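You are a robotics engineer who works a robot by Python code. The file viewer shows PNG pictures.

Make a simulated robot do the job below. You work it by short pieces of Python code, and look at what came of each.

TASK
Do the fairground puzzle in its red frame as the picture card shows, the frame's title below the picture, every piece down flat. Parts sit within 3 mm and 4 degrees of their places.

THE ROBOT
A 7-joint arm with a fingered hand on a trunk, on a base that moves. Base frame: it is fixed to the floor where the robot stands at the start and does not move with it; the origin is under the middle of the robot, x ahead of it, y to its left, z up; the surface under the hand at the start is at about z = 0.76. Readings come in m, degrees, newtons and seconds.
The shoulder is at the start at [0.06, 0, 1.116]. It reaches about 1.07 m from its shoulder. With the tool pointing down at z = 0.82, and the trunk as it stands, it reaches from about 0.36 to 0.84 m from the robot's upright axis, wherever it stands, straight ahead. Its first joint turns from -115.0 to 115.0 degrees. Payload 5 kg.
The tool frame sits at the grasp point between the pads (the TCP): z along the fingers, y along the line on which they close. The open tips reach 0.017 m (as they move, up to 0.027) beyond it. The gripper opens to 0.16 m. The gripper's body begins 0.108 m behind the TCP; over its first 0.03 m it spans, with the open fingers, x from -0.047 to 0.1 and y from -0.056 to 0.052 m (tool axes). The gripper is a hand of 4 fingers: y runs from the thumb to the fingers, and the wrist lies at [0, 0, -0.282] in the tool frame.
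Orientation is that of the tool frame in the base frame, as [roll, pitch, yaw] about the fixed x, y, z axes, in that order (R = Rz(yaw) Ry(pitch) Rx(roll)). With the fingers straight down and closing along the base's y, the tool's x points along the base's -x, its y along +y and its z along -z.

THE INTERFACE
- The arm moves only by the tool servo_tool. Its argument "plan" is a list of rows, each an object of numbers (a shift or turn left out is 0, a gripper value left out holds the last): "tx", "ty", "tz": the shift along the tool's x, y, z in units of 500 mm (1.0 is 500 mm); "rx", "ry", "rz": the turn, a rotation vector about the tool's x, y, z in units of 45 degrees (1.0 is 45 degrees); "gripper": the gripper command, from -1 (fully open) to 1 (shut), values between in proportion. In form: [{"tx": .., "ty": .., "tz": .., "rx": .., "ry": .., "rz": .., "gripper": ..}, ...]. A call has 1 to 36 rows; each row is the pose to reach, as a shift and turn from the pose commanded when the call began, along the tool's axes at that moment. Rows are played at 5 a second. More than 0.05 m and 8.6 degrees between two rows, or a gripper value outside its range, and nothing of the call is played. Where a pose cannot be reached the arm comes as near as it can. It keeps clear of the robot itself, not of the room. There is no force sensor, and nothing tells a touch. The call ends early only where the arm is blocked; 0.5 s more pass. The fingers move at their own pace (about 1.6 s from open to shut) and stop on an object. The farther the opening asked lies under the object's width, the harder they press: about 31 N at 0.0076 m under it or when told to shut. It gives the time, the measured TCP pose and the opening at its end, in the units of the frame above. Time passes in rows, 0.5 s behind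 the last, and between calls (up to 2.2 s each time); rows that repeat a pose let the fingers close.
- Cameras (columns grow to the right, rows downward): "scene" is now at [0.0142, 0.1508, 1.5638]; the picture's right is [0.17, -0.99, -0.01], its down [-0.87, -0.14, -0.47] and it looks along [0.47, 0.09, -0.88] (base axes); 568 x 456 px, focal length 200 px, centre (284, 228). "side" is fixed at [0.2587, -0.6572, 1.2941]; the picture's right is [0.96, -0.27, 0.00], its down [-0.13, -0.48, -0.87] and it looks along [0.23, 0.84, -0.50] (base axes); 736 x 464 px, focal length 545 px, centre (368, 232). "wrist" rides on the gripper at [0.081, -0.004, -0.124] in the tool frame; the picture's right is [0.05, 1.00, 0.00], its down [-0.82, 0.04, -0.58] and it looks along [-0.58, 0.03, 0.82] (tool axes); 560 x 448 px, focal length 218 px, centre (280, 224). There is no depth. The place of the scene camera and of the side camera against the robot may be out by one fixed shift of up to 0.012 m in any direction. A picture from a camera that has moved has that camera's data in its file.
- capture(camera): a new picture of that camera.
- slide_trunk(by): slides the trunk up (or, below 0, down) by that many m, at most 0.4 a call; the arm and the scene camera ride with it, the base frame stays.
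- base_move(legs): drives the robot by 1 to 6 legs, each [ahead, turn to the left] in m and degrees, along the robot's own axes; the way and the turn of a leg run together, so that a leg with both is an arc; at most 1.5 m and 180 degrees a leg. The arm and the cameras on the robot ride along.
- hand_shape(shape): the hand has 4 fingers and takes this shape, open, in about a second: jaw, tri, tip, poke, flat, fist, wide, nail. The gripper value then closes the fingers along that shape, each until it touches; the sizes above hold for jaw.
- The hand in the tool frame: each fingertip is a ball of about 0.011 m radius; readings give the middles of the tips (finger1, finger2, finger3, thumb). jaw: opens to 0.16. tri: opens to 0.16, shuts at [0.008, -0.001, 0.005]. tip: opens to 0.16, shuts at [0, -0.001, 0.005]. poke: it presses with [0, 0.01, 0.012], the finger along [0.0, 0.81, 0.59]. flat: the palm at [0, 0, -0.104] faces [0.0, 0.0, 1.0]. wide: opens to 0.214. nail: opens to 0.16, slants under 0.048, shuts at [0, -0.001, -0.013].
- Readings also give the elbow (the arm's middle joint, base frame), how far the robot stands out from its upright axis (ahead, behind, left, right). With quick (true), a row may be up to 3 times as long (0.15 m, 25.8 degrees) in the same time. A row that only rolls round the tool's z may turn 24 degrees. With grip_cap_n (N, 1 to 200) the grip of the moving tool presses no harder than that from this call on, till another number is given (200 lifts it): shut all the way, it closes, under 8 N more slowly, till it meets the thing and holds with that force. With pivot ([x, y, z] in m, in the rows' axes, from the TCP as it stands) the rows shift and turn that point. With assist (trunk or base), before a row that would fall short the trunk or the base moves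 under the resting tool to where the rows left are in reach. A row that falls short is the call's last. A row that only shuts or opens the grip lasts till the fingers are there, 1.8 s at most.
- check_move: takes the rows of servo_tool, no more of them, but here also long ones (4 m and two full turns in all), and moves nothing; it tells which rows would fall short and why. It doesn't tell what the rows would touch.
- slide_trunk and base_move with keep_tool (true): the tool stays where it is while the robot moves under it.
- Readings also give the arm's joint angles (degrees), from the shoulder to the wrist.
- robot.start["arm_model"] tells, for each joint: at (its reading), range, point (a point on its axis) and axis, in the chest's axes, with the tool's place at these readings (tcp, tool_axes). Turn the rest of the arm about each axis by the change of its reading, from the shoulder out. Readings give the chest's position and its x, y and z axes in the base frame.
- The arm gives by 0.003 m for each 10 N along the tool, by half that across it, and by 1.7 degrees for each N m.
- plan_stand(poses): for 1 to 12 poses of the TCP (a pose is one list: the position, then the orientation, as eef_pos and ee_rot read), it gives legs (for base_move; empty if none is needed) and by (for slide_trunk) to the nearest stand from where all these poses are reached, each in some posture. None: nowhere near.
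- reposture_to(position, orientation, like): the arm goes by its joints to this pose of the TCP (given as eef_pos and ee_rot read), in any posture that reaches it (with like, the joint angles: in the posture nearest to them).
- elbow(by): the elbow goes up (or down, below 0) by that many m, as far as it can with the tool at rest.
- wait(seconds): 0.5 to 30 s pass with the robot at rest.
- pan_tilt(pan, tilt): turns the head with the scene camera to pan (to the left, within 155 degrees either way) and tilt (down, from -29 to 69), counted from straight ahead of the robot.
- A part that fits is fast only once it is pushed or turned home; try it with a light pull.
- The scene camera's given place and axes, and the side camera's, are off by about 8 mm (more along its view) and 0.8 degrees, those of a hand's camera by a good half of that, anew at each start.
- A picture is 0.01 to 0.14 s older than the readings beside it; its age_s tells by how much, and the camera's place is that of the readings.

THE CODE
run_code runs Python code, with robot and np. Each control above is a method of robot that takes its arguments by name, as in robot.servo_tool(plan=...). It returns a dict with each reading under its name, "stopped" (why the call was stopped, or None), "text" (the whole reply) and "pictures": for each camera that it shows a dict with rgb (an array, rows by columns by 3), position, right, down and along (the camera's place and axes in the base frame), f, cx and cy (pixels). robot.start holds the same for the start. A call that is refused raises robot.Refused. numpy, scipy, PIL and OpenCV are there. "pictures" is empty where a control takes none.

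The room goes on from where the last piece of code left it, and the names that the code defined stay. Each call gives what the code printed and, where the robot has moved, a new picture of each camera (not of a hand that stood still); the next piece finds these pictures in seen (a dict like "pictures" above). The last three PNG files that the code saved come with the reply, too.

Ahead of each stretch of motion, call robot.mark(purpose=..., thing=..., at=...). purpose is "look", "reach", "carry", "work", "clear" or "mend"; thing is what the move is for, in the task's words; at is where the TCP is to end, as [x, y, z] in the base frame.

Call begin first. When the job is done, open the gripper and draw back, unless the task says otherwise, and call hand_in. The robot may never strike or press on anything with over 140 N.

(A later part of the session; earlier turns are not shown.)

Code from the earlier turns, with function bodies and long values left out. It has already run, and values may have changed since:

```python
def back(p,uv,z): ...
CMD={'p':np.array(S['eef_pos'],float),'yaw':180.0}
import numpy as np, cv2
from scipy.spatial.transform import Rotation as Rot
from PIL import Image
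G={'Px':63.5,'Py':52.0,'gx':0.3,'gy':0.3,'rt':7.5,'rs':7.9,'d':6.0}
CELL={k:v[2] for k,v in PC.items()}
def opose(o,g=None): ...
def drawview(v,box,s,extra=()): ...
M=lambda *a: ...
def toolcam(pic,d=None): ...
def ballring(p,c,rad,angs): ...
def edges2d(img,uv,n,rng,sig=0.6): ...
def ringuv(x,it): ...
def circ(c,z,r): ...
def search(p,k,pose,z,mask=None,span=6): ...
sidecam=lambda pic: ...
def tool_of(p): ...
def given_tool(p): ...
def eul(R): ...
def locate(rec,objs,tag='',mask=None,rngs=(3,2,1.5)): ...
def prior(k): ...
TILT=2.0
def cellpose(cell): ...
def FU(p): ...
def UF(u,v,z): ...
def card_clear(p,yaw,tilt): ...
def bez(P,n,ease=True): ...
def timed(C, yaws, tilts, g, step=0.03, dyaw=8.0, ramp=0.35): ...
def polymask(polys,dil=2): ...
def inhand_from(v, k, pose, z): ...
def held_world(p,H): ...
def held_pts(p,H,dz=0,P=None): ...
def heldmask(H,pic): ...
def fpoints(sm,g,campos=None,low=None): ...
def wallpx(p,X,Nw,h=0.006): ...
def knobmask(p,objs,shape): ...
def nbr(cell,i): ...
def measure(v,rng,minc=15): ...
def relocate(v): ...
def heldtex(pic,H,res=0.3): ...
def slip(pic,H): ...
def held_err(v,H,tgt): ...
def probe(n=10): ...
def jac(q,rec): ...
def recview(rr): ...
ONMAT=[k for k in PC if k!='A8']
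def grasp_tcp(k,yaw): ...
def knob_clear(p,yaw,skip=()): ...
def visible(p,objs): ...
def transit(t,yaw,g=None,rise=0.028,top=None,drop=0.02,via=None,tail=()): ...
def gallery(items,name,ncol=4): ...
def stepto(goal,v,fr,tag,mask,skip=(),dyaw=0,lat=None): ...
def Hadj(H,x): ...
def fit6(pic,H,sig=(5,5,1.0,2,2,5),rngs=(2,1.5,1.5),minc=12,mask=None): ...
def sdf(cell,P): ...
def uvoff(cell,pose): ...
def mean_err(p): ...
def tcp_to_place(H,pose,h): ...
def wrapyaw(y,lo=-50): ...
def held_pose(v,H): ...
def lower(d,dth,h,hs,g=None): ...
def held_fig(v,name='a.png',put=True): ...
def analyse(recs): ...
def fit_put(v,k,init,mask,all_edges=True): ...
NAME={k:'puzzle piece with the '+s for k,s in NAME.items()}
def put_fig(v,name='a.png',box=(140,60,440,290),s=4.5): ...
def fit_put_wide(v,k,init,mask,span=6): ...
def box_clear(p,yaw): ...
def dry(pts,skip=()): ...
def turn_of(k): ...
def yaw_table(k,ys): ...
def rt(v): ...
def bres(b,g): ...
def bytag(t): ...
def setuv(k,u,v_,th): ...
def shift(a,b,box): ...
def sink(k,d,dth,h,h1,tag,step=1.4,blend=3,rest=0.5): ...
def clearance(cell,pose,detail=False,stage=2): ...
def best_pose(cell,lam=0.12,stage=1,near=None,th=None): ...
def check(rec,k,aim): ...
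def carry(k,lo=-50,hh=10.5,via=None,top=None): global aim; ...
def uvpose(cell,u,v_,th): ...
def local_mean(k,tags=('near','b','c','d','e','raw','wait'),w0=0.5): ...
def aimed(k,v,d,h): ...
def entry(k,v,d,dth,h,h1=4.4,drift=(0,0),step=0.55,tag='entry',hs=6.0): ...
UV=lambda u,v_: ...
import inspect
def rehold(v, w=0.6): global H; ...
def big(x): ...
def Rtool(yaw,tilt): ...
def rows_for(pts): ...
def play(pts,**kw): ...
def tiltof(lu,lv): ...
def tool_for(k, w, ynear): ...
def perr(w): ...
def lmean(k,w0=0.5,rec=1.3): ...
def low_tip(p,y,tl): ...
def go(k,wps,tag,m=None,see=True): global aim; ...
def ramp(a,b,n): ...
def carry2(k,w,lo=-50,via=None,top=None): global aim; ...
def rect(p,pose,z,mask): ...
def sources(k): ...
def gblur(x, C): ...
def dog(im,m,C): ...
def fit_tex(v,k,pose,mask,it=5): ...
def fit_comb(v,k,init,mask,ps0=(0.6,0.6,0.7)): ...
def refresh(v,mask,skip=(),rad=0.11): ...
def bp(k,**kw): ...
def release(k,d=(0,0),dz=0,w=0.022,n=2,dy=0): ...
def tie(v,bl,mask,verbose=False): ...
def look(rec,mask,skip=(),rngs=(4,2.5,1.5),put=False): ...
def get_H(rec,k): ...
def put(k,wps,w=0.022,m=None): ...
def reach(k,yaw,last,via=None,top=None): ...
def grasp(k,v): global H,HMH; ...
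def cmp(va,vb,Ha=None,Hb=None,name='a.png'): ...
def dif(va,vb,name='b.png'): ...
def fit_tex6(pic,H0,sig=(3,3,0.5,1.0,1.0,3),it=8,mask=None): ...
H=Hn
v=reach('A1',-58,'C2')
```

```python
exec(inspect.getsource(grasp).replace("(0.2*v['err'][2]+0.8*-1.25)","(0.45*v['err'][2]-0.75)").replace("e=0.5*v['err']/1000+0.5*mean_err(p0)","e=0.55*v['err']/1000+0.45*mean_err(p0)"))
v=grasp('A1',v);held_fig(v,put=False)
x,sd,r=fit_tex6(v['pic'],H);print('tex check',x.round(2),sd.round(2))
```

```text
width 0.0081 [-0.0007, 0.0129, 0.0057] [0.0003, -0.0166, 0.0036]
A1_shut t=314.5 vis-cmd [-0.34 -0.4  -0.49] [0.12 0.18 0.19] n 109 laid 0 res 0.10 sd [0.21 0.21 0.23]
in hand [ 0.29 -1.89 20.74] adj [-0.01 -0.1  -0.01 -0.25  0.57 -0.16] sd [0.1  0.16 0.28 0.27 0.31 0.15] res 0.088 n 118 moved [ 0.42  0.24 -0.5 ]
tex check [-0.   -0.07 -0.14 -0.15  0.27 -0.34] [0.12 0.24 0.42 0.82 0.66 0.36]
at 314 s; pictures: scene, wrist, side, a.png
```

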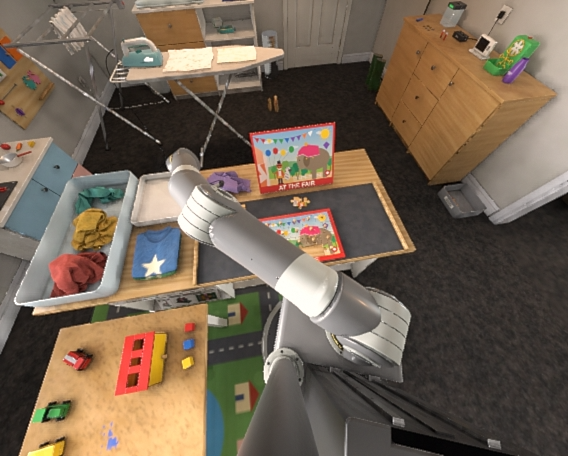

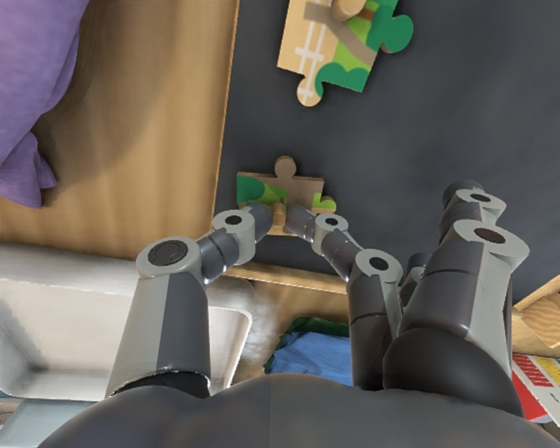

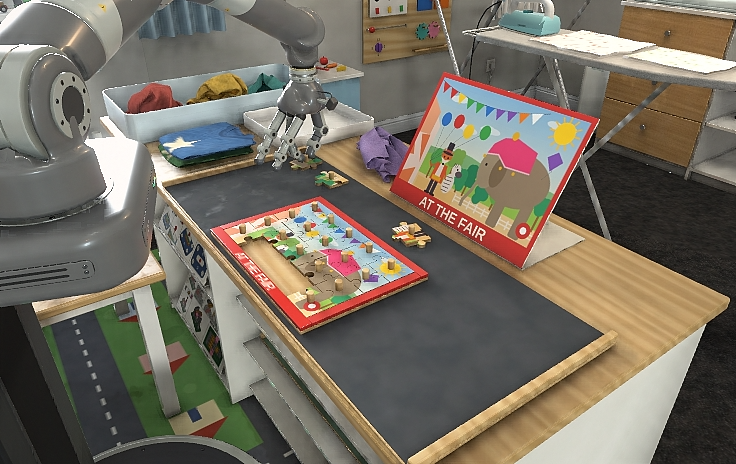

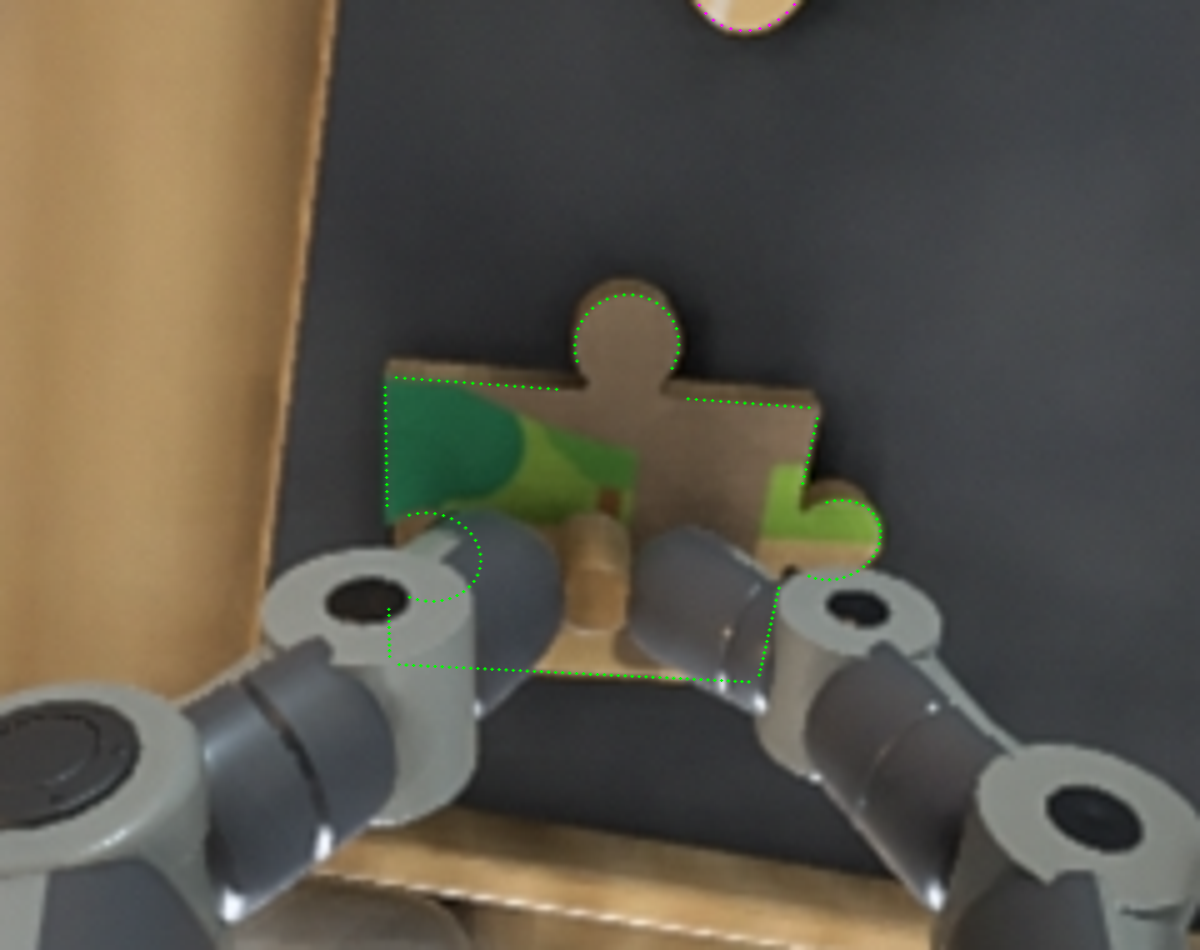

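```python
v=carry2('A1',(-0.25,0.4,-0.55,11.0,0,-3.5));held_fig(v)
x,sd,r=fit_tex6(v['pic'],H);print('tex check',x.round(2),sd.round(2))
```

```text
yaw 21.7 clear at seat (np.float64(0.015824117666461076), 'C2')
24 rows; every row is in reach ; card 0.169 rails 0.019 knobs 0.0250 C2
A1_near t=320.2 vis-cmd [ 1.13 -0.16 -1.52] [0.11 0.04 0.19] n 54 laid 11 res 0.10 sd [0.16 0.15 0.09]
slip [ 0.2   0.36 -0.29] edge fit [ 0.04  0.29 -0.01 -0.35  0.07 -0.58] res 0.09
to go (u,v) [ 0.24 -0.98] turn -0.19 piece top over seat 10.22 lean u,v [-0.75 -3.55]
at [-0.49  1.38 -0.36] gaps1 {'rim': 2.25, 'C8': 1.05, 'A7': -0.51, 'B2': 1.57, 'C2': 2.01} gaps2 {'rim': 2.25, 'C8': 1.05, 'A7': -0.51, 'B2': 1.57, 'C2': -1.38}
this err [ 1.11 -0.13 -1.52  0.19] [-37.9, 24.7, -18.3, 143.5, 12.2, 20.0, 67.2]
   C8 (2, 2) [-0.85  0.19  0.35] tex [-0.85  0.22  0.3 ] was [-0.73  0.18  0.41] sd [0.06 0.07 0.13] 81 
   D8 (1, 3) [0.15 0.22 0.4 ] tex [0.16 0.21 0.41] was [0.05 0.26 0.28] sd [0.07 0.14 0.15] 0 
   A7 (2, 3) [ 0.23  0.27 -0.63] tex [ 0.23  0.27 -0.62] was [ 0.22  0.24 -0.71] sd [0.08 0.09 0.17] 0 
   B2 (2, 4) [ 0.36 -0.59 -0.14] tex [ 0.36 -0.6  -0.14] was [ 0.47 -0.54 -0.16] sd [0.1  0.09 0.17] 0 
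   C2 (3, 4) [ 0.63 -0.7  -0.23] tex [ 0.63 -0.7  -0.24] was [ 0.74 -0.84 -0.21] sd [0.08 0.08 0.18] 0 
tex check [ 0.09  0.33 -0.02 -0.07 -0.14 -0.64] [0.11 0.24 0.42 0.79 0.67 0.36]
at 320 s; pictures: scene, wrist, side, a.png
```

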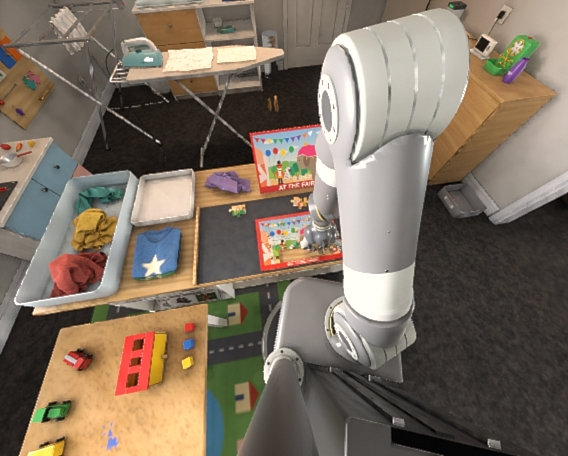

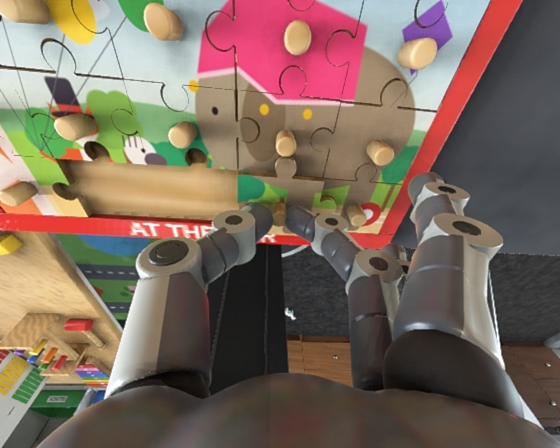

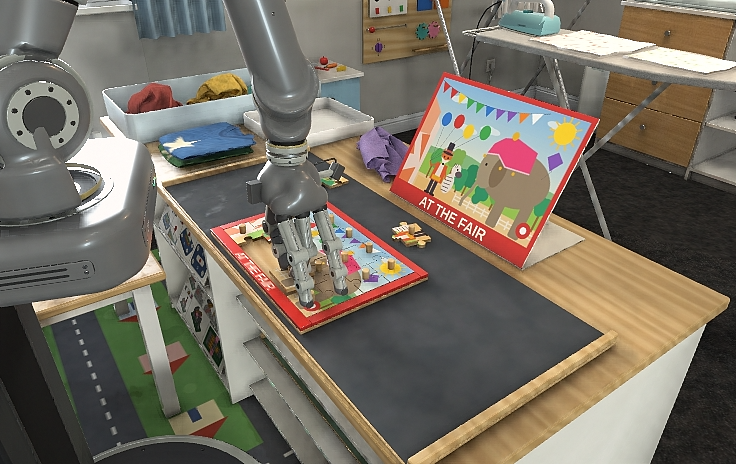

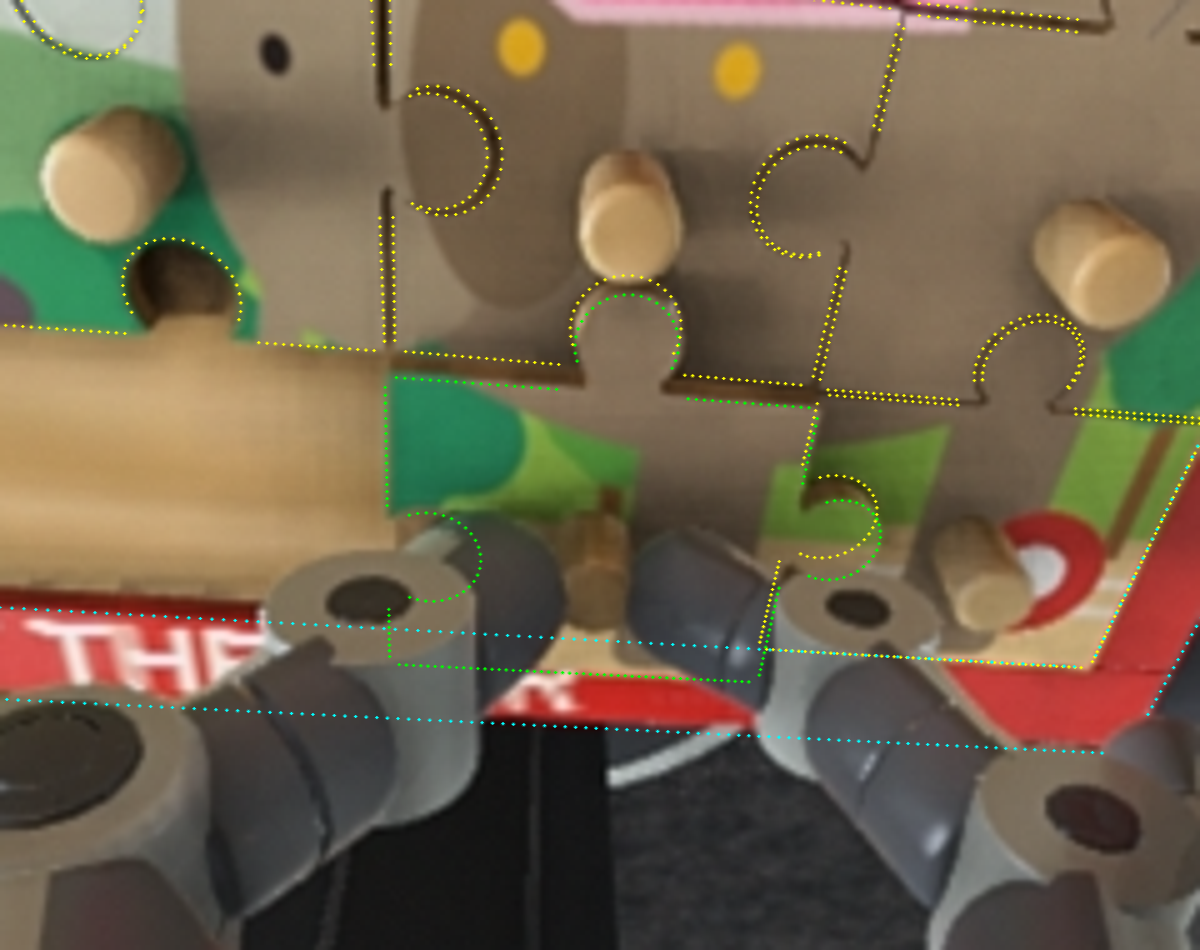

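```python
H=Hadj(H,[0.08,0.31,0,-0.2,0,-0.55]);H['pic']=v['pic']
w=(-0.2,0.35,-0.5)
v=go('A1',[(*w,9.7,0,-3.5),(*w,9.2,0,-3.5),(*w,8.9,0,-3.5)],'b')
```

```text
mean err [ 0.86 -0.29 -1.28  0.12]
A1_b t=321.1 vis-cmd [ 0.54 -0.59 -1.41] [ 0.03  0.01 -0.26] n 52 laid 11 res 0.08 sd [0.16 0.15 0.09]
slip [ 0.01  0.01 -0.02] edge fit [-0.03  0.   -0.06  0.03  0.   -0.03] res 0.10
to go (u,v) [-0.16  0.39] turn 0.38 piece top over seat 8.77 lean u,v [-0.66 -3.76]
at [-0.04 -0.04 -0.88] gaps1 {'rim': 0.55, 'C8': 2.02, 'A7': 0.97, 'B2': 1.14, 'C2': 1.23} gaps2 {'rim': 0.55, 'C8': 2.02, 'A7': 0.3, 'B2': 1.14, 'C2': 0.53}
this err [ 0.54 -0.57 -1.41 -0.26] width 0.008
   C8 (2, 2) [-0.91  0.2   0.32] tex [-0.92  0.23  0.27] was [-0.85  0.19  0.35] sd [0.06 0.07 0.12] 86 
   D8 (1, 3) [0.27 0.12 0.56] tex [0.29 0.11 0.57] was [0.15 0.22 0.4 ] sd [0.07 0.15 0.15] 0 
   A7 (2, 3) [ 0.17  0.28 -0.56] tex [ 0.17  0.28 -0.56] was [ 0.23  0.27 -0.63] sd [0.08 0.09 0.16] 0 
   B2 (2, 4) [ 0.34 -0.6  -0.12] tex [ 0.34 -0.6  -0.12] was [ 0.36 -0.59 -0.14] sd [0.1  0.08 0.16] 0 
   C2 (3, 4) [ 0.63 -0.72 -0.24] tex [ 0.63 -0.72 -0.24] was [ 0.63 -0.7  -0.23] sd [0.08 0.08 0.17] 0
at 321 s; pictures: scene, wrist, side
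```

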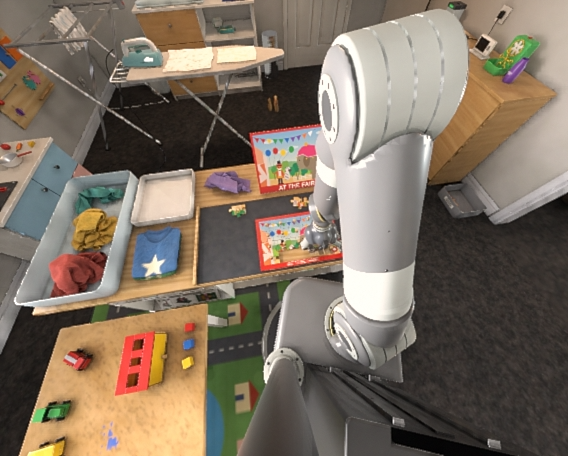

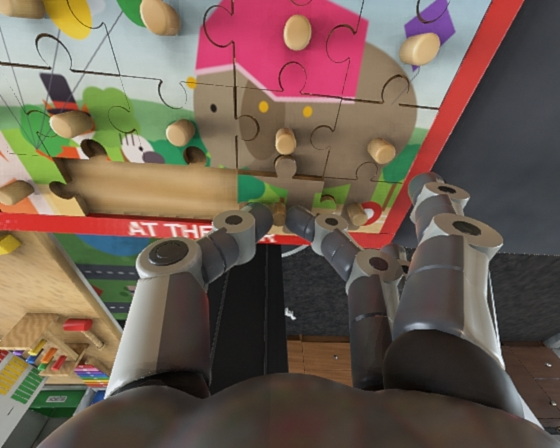

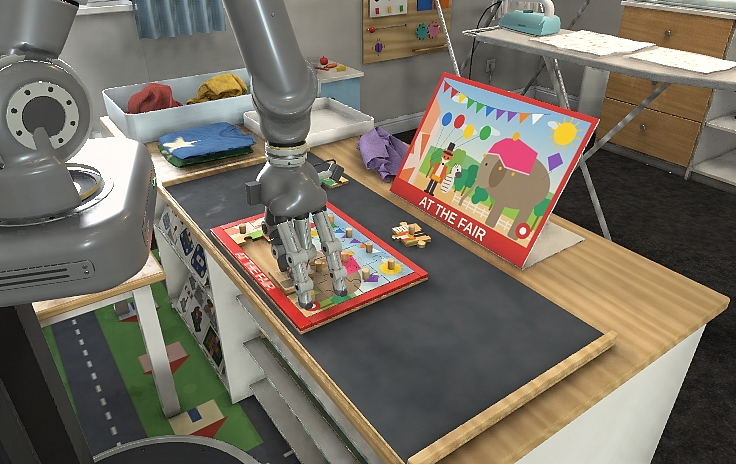

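```python
a=(-0.22,0.35,-0.55);b=(0.4,0.12,-0.6)
v=go('A1',ramp((*a,8.7,0,-3.5),(*a,6.0,0,-3.5),5)+[(0.2,0.2,-0.6,5.6,0,-3.5),(*b,5.2,0,-3.5),(*b,4.7,0,-3.4),(*b,4.2,0,-3.0),(0.35,0.05,-0.55,3.7,0,-2.3),(0.3,0.0,-0.5,3.2,0,-1.5)],'entry');held_fig(v)
x,sd,r=fit_tex6(v['pic'],H);print('tex check',x.round(2),sd.round(2))
```

```text
mean err [ 0.72 -0.42 -1.35 -0.05]
A1_entry t=323.8 vis-cmd [ 0.51 -1.32 -0.04] [-0.17 -0.13  0.07] n 47 laid 9 res 0.09 sd [0.18 0.16 0.1 ]
slip [ 0.03  0.03 -0.1 ] edge fit [ 0.11 -0.14 -0.38 -0.22 -0.08 -0.09] res 0.09
to go (u,v) [-0.85  0.47] turn -0.11 piece top over seat 4.51 lean u,v [-0.45 -1.69]
at [ 1.15 -0.47 -0.39] gaps1 {'rim': 0.39, 'A7': 1.45, 'B2': 0.96, 'C2': 0.25} gaps2 {'rim': 0.39, 'A7': -0.73, 'B2': 0.96, 'C2': 0.25}
this err [ 0.56 -1.38 -0.04  0.07] width 0.008
   C8 (2, 2) [-0.99  0.17  0.29] tex [-1.    0.2   0.24] was [-0.91  0.2   0.32] sd [0.06 0.07 0.12] 90 
   D8 (1, 3) [ 0.35 -0.02  0.72] tex [ 0.36 -0.03  0.73] was [0.27 0.12 0.56] sd [0.07 0.14 0.15] 0 
   A7 (2, 3) [0.83 0.17 0.31] tex [0.85 0.17 0.36] was [ 0.17  0.28 -0.56] sd [0.08 0.08 0.15] 0 
   B2 (2, 4) [ 0.32 -0.5  -0.23] tex [ 0.32 -0.5  -0.24] was [ 0.34 -0.6  -0.12] sd [0.1  0.08 0.16] 0 
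   C2 (3, 4) [ 0.67 -0.6  -0.59] tex [ 0.67 -0.59 -0.61] was [ 0.63 -0.72 -0.24] sd [0.08 0.08 0.16] 0 
tex check [ 0.03  0.06 -0.02  0.11 -0.2  -0.17] [0.11 0.24 0.43 0.79 0.65 0.33]
at 324 s; pictures: scene, wrist, side, a.png
```

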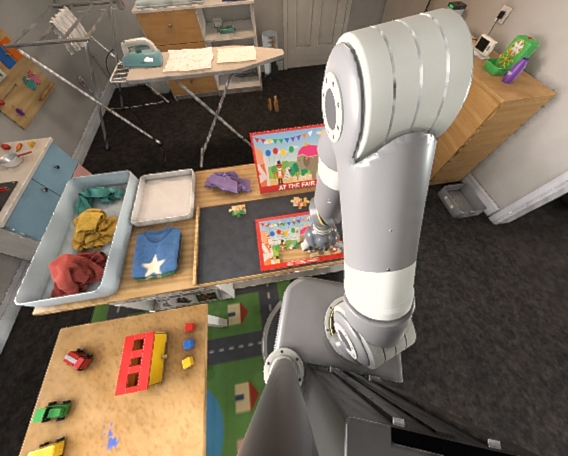

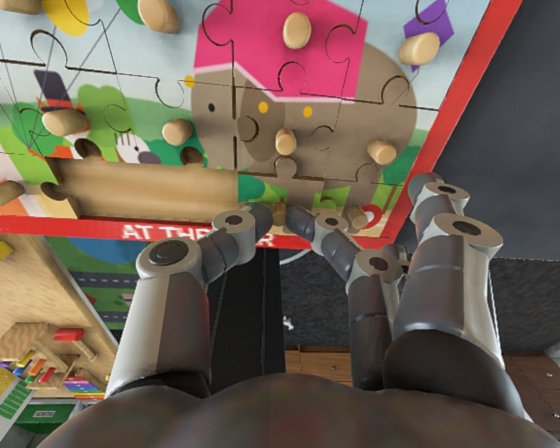

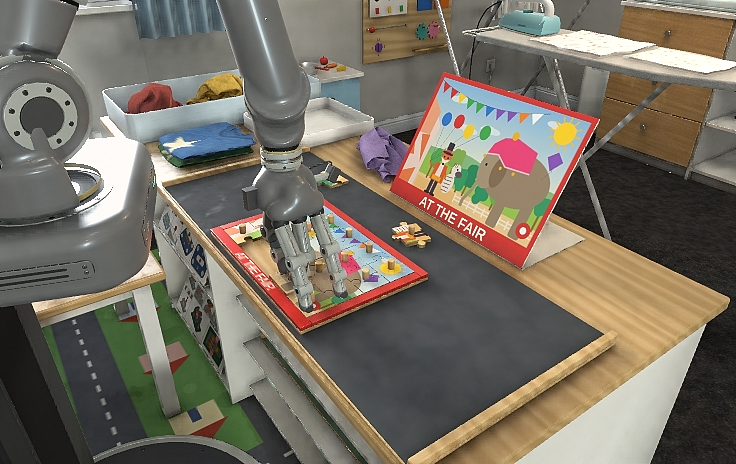

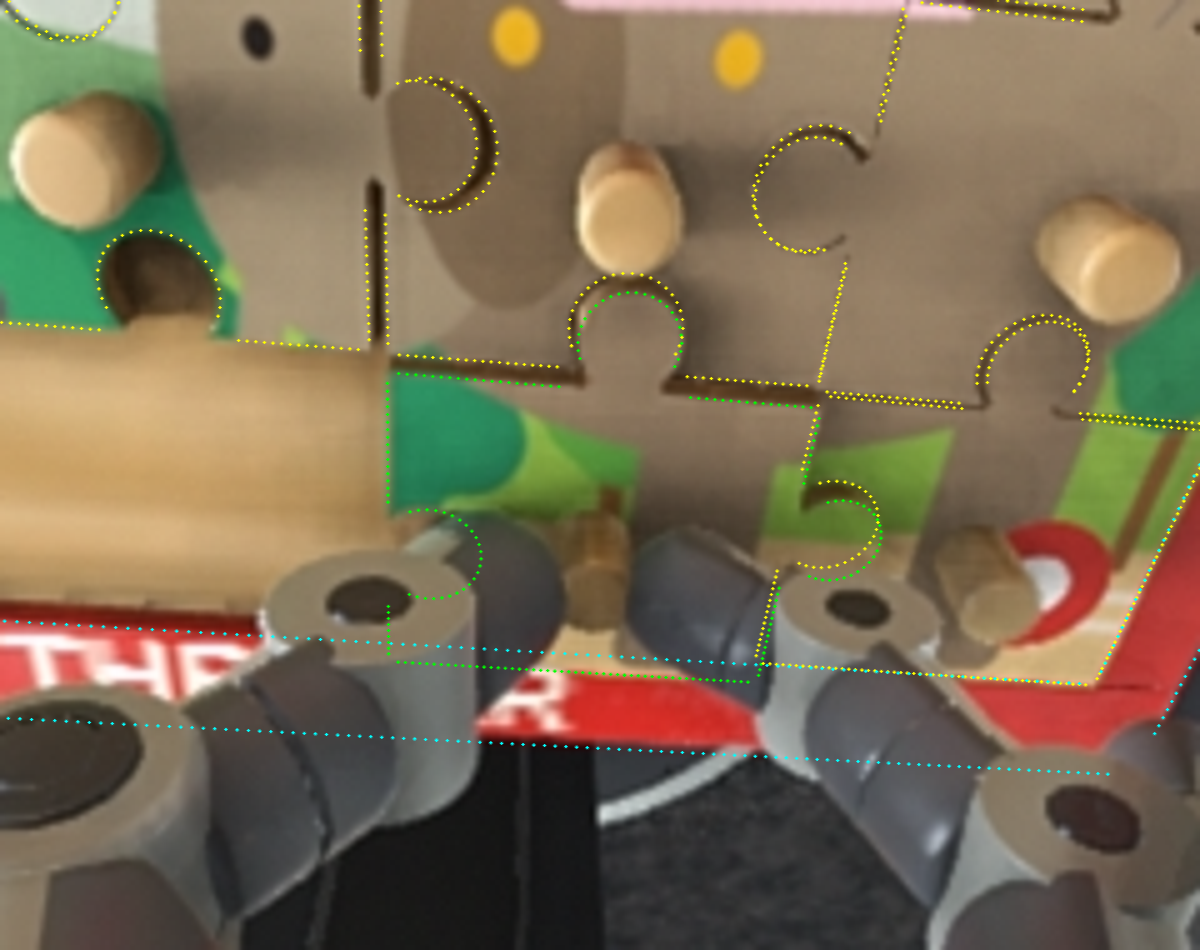

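```python
m=lmean('A1',rec=1.5);print(m)
v=go('A1',[(0.2,-0.1,-0.3,3.5,0,-1.0),(-0.2,-0.05,-0.1,2.7,0,-0.4),(-0.35,0.0,0,2.1,0,0)],'set',m=m);held_fig(v)
x,sd,r=fit_tex6(v['pic'],H);print('tex check',x.round(2),sd.round(2))
```

```text
[ 0.64290387 -0.84311292 -0.78598511 -0.00759542]
mean err [ 0.64 -0.84 -0.79 -0.01]
A1_set t=324.8 vis-cmd [ 1.96 -0.03 -1.71] [0.03 0.03 0.2 ] n 44 laid 10 res 0.10 sd [0.19 0.16 0.1 ]
slip [ 0.03  0.04 -0.46] edge fit [ 0.48  0.14 -0.03 -0.65  0.67  0.46] res 0.17
to go (u,v) [ 0.34 -1.51] turn -0.21 piece top over seat 1.17 lean u,v [-0.7  -0.28]
at [-0.69  1.51  0.21] gaps1 {'rim': 2.47, 'C8': 0.92, 'A7': -0.6, 'B2': 1.84, 'C2': 1.86} gaps2 {'rim': 2.47, 'C8': 0.92, 'A7': -1.36, 'B2': 1.84, 'C2': -1.55}
this err [ 1.95 -0.02 -1.71  0.2 ] width 0.008
   C8 (2, 2) [-0.85  0.37  0.79] tex [-0.87  0.39  0.73] was [-0.99  0.17  0.29] sd [0.06 0.07 0.12] 88 
   D8 (1, 3) [0.55 0.31 0.32] tex [0.55 0.31 0.3 ] was [ 0.35 -0.02  0.72] sd [0.07 0.14 0.15] 0 
   A7 (2, 3) [ 0.16  1.02 -0.4 ] tex [ 0.14  1.04 -0.45] was [0.83 0.17 0.31] sd [0.08 0.08 0.15] 0 
   B2 (2, 4) [ 0.33 -0.21 -0.6 ] tex [ 0.33 -0.2  -0.63] was [ 0.32 -0.5  -0.23] sd [0.1  0.09 0.17] 0 
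   C2 (3, 4) [ 0.03  0.22 -1.47] tex [ 0.02  0.25 -1.52] was [ 0.67 -0.6  -0.59] sd [0.08 0.08 0.16] 0 
tex check [ 0.03  0.01 -0.02  0.01 -0.23 -0.66] [0.11 0.24 0.43 0.79 0.65 0.34]
at 325 s; pictures: scene, wrist, side, a.png
```

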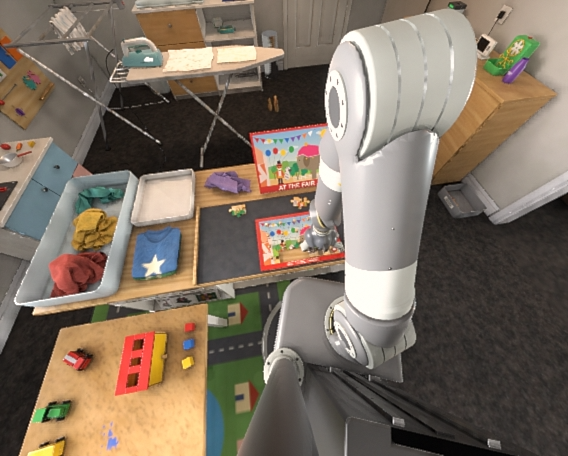

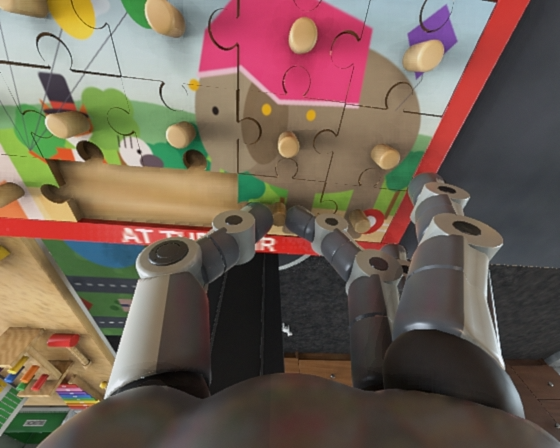

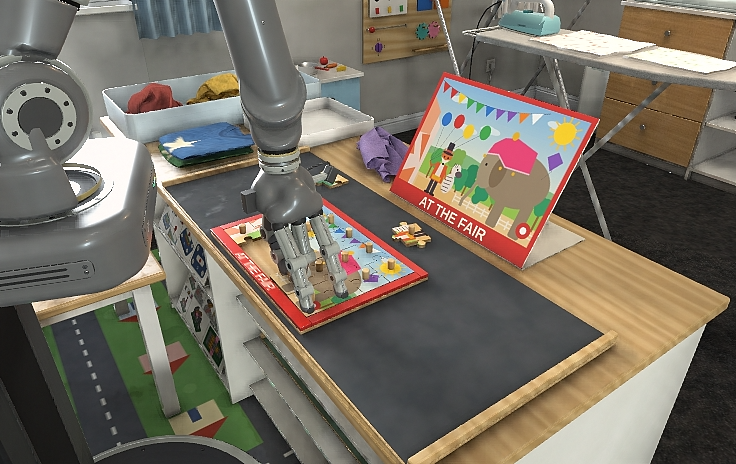

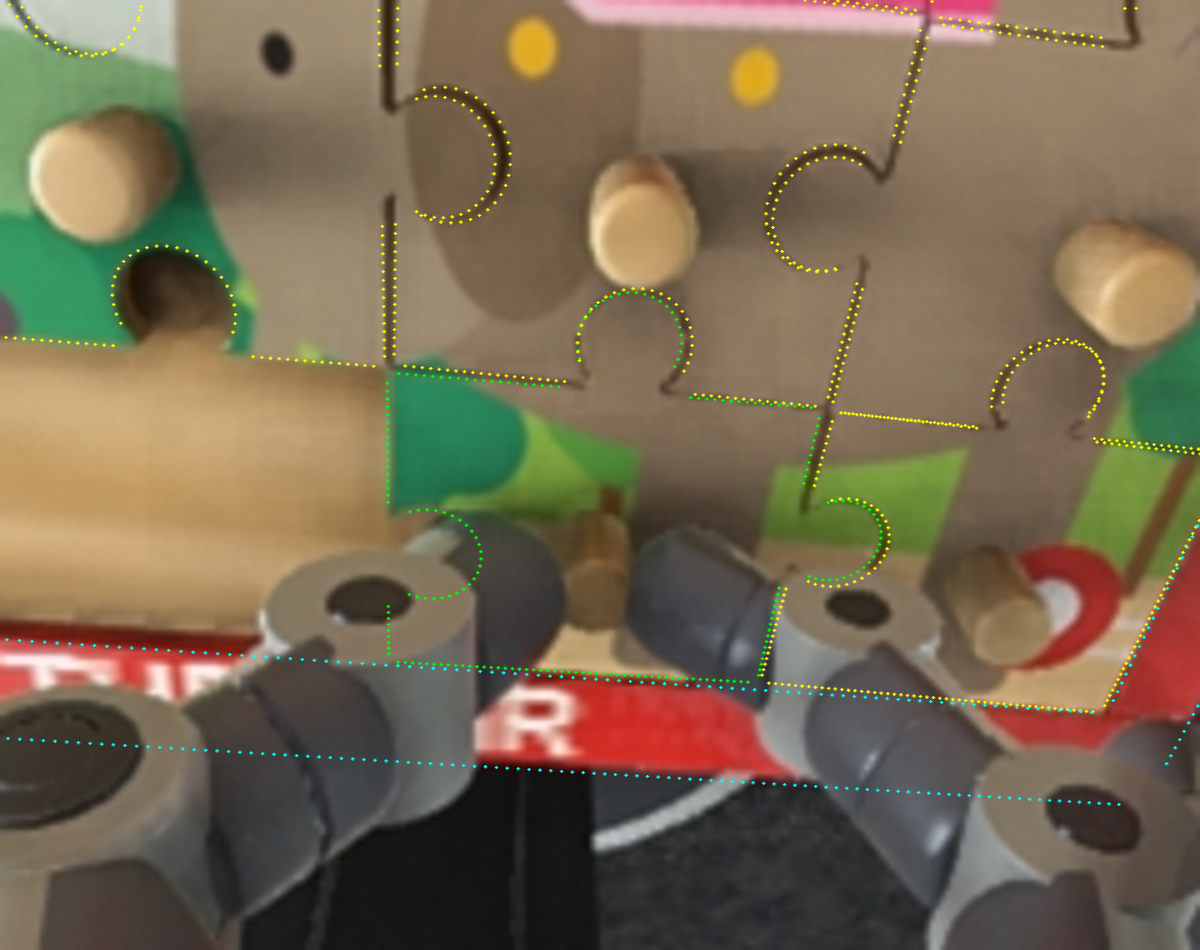

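```python
H=Hadj(H,[0.03,0.02,0,0,0,-0.5])
v=release('A1',UV(0.1,-0.85),0.1,n=2,dy=0.2);put_fig(v)
bp('A2',lam=0.03);yaw_table('A2',[-70,-45,-20,0,19.6,40,160,180,199.6])
```

```text
A1_open t=326.7 vis-cmd [ 2.65 -0.22 -2.1 ] [ 0.04  0.03 -0.01] n 45 laid 10 res 0.11 sd [0.17 0.15 0.1 ]
laid A1 [ 0.07  1.44 -0.33] sd [0.11 0.1  0.26] 21 held said [-0.16  1.26 -0.31]
   C8 (2, 2) [-0.84  0.42  0.8 ] tex [-0.85  0.44  0.75] was [-0.85  0.37  0.79] sd [0.06 0.07 0.12] 91 
   D8 (1, 3) [0.57 0.36 0.33] tex [0.57 0.36 0.33] was [0.55 0.31 0.32] sd [0.07 0.14 0.15] 0 
   A7 (2, 3) [ 0.14  1.1  -0.45] tex [ 0.14  1.1  -0.45] was [ 0.16  1.02 -0.4 ] sd [0.08 0.08 0.14] 0 
   B2 (2, 4) [ 0.35 -0.16 -0.54] tex [ 0.35 -0.16 -0.53] was [ 0.33 -0.21 -0.6 ] sd [0.1  0.08 0.16] 0 
   C2 (3, 4) [ 0.01  0.29 -1.39] tex [ 0.01  0.29 -1.38] was [ 0.03  0.22 -1.47] sd [0.08 0.08 0.16] 0 
aim stage 2 [-0.17  0.48  1.11] {'rim': 0.95, 'A6': 0.44, 'C8': 0.58, 'A7': 1.8, 'A1': 0.46}
aim stage 1 [-0.23  0.14  0.7 ] {'rim': 0.83, 'A6': 0.6, 'C8': 0.67, 'A7': 2.1, 'A1': 0.7}
A2 pick -70: knobs 74 rails 16 card 112 ['place 108: knobs 9 card 226']
A2 pick -45: knobs 31 rails 22 card 92 ['place 133: knobs -1 card 225']
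A2 pick -20: knobs 34 rails 37 card 79 ['place 158: knobs 2 card 245']
A2 pick 0: knobs 34 rails 54 card 84 ['place 178: knobs 7 card 275']
A2 pick 20: knobs 68 rails 46 card 52 ['place 198: knobs 13 card 311']
A2 pick 40: knobs 106 rails 11 card 25 ['place 218: knobs 5 card 326']
A2 pick 160: knobs 95 rails -14 card 123 ['place -22: knobs 19 card 298']
A2 pick 180: knobs 102 rails 12 card 117 ['place -2: knobs 7 card 285']
A2 pick 200: knobs 115 rails 46 card 107 ['place 18: knobs 15 card 282']
at 327 s; pictures: scene, wrist, side, a.png
```

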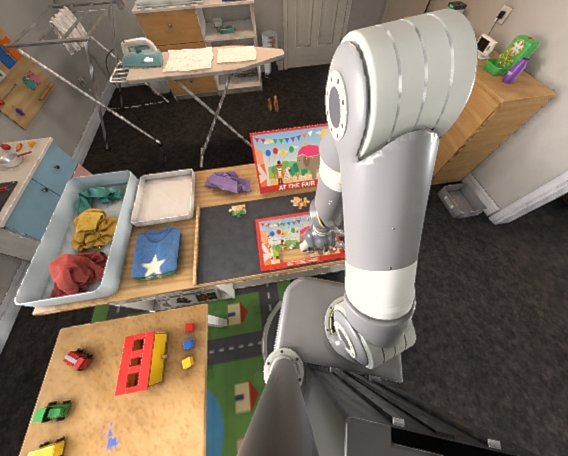

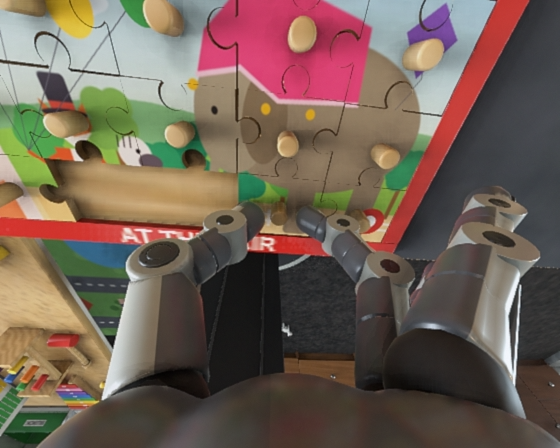

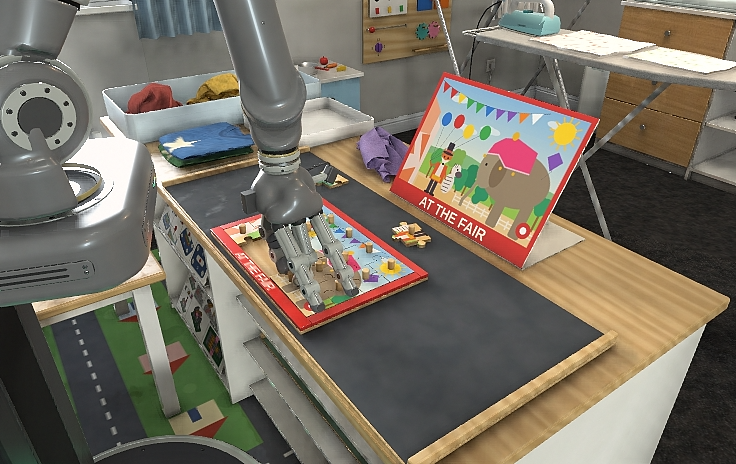

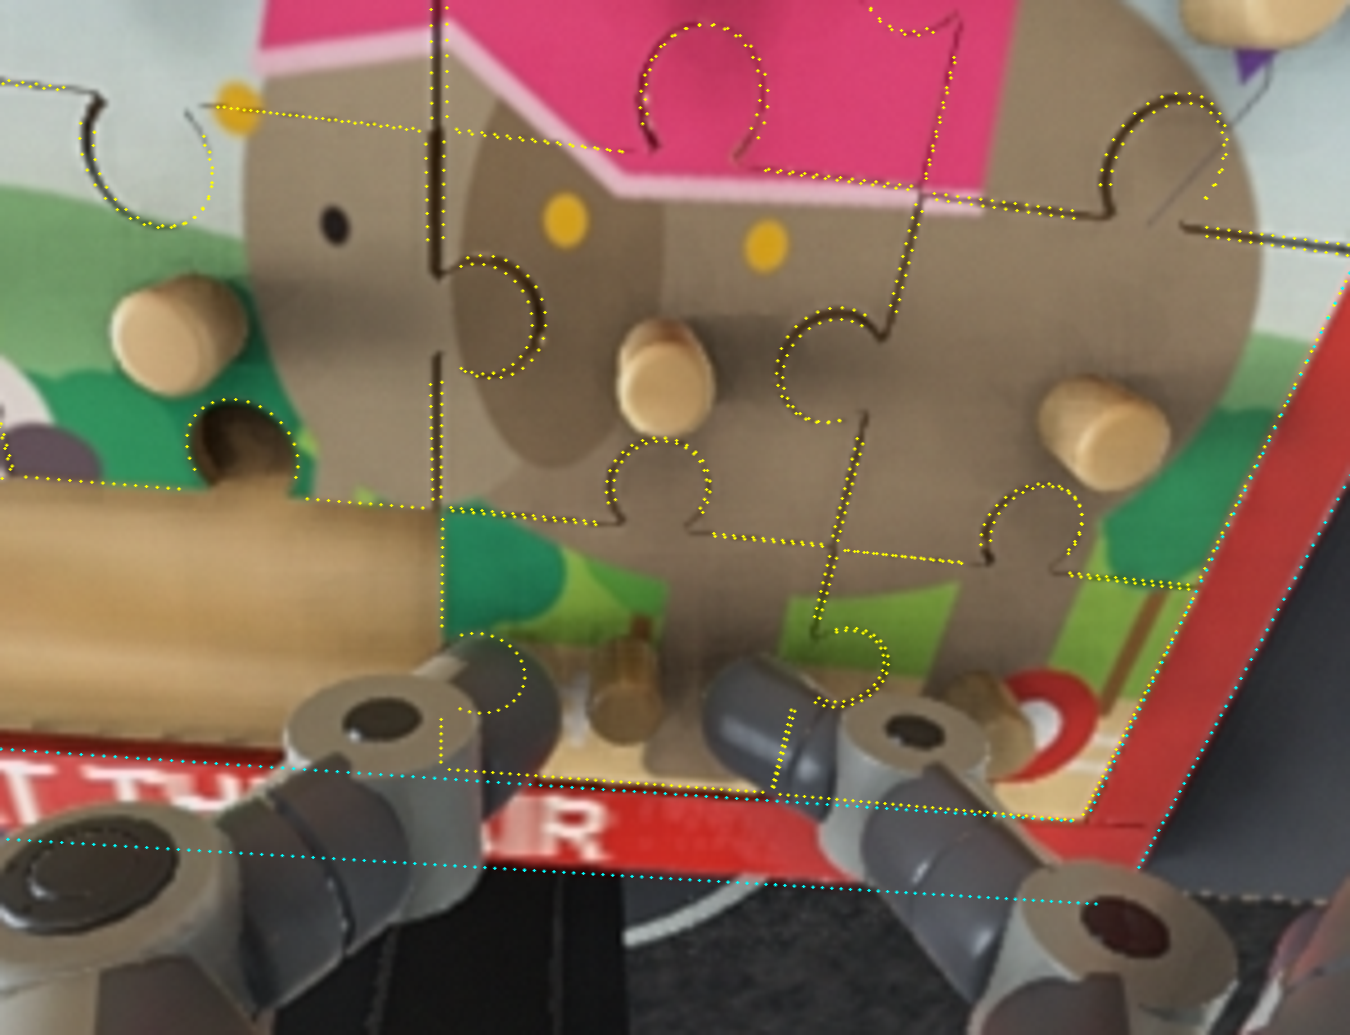

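```python
cp=cellpose((3,2))
for y in(198,):
    R=Rtool(y,TILT);e=Rot.from_matrix(R).as_euler('xyz',degrees=True)
    print(robot.plan_stand(poses=[[cp[0]/1000,cp[1]/1000,(G['zp']+22)/1000,*map(float,e)]])['text'][:200])
print(NAME['A2']);v=reach('A2',19.6,'A1')
```

```text
legs: []
by: 0.0
puzzle piece with the trunk and fence
19 rows; would fall short: row 1, 2, 3 (row 1: joint 4 at its end (1 is at the shoulder); short by 0.007 m and 0.0 degrees; another posture of the arm reaches the last pose; with assist the robot looks for a place from which the rows are in reach) ; card 0.063 rails 0.030 knobs 0.0219 C2
Traceback (most recent call last):
  File "code187", line 5, in <module>
    print(NAME['A2']);v=reach('A2',19.6,'A1')
                        ~~~~~^^^^^^^^^^^^^^^^
  File "code141", line 5, in reach
    assert ok,'path not clear'
           ^^
AssertionError: path not clear
at 327 s; pictures: scene, wrist, side
```

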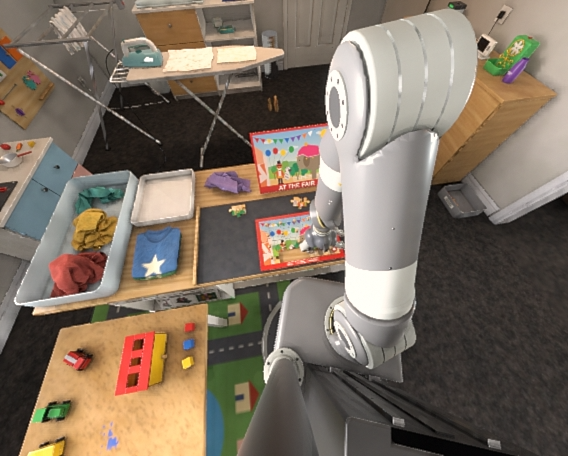

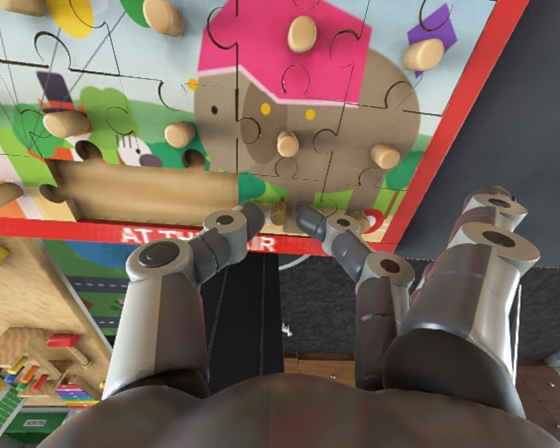

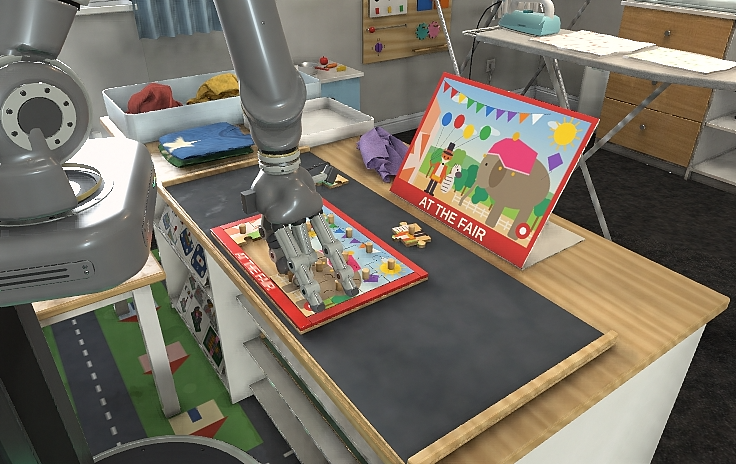

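```python
import inspect
p0=CMD['p'].copy();y0=CMD['yaw'];rdir=np.array([np.cos(np.radians(y0)),np.sin(np.radians(y0)),0])
rise_pts=[(p0+rdir*a/1000+[0,0,z/1000],y0,TILT,None) for a,z in((4.5,2),(7,11),(10,24),(13,35),(14,39))]
print(dry(rise_pts,('A1',)))
print(robot.check_move(plan=rows_for(rise_pts))['text'][:400])
```

```text
5 rows; every row is in reach ; card 0.282 rails 0.031 knobs 0.0193 C2
True
every row is in reach
fingertips at the last pose, as now bent (base frame): [[0.43, -0.015, 0.859], [0.363, 0.066, 0.835], [0.375, -0.039, 0.86], [0.345, 0.108, 0.836]]
at 327 s; pictures: scene, wrist, side
```

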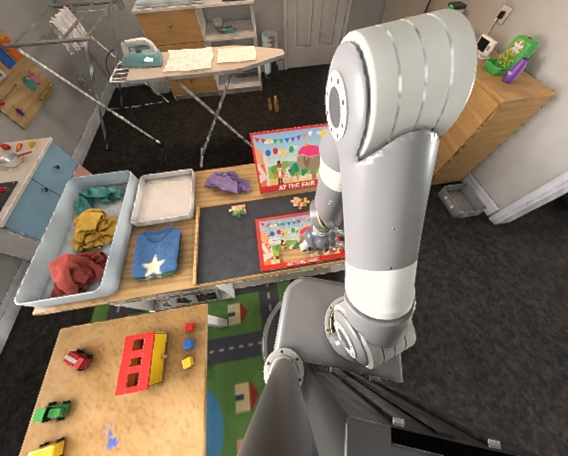

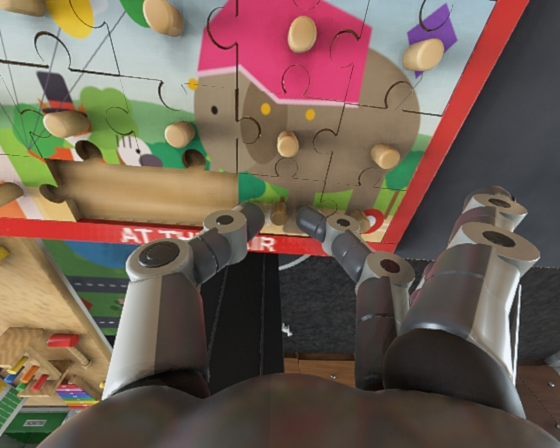

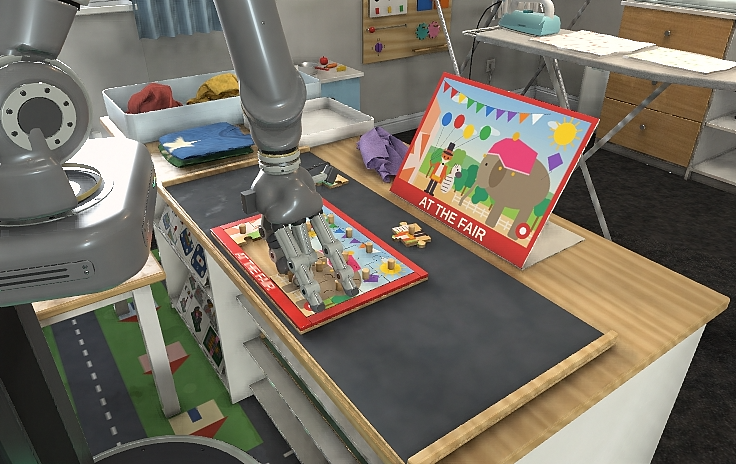

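```python
ps_=seen['scene'];pd_=seen['side'];pw_=seen['wrist']
print('leg foot (side)',back(pd_,np.array([[172.,414]]),0.0))
for z in(0.4,0.45,0.5,0.55):
    print(z,back(ps_,np.array([[207.,305],[207,380],[206,455]]),z)[:,:2].round(3).tolist(),back(pd_,np.array([[165.,272]]),z)[:,:2].round(3).tolist())
Image.fromarray(pw_['rgb'][200:448,:,:]).resize((1120,496),Image.LANCZOS).save('/tmp/a.png')
Image.fromarray(ps_['rgb'][270:456,130:430]).resize((1200,744),Image.LANCZOS).save('/tmp/b.png')
print({k:(CELL[k],NAME[k],opose(('mat',k))) for k in ONMAT})
```

```text
leg foot (side) [[0.00024168 0.61423643 0.        ]]
0.4 [[0.088, 0.609], [-0.232, 0.493], [-0.473, 0.411]] [[0.044, 0.78]]
0.45 [[0.084, 0.59], [-0.222, 0.479], [-0.452, 0.4]] [[0.056, 0.699]]
0.5 [[0.081, 0.57], [-0.211, 0.464], [-0.431, 0.389]] [[0.068, 0.619]]
0.55 [[0.078, 0.551], [-0.201, 0.45], [-0.41, 0.378]] [[0.08, 0.539]]
{'A2': ((3, 2), 'puzzle piece with the trunk and fence', array([ 492.86596419,  468.51578791, -158.82806511])), 'A5': ((3, 1), "puzzle piece with the fox's coat", array([ 587.28339089,  184.94655279, -172.68395236]))}
at 327 s; pictures: a.png, b.png
```

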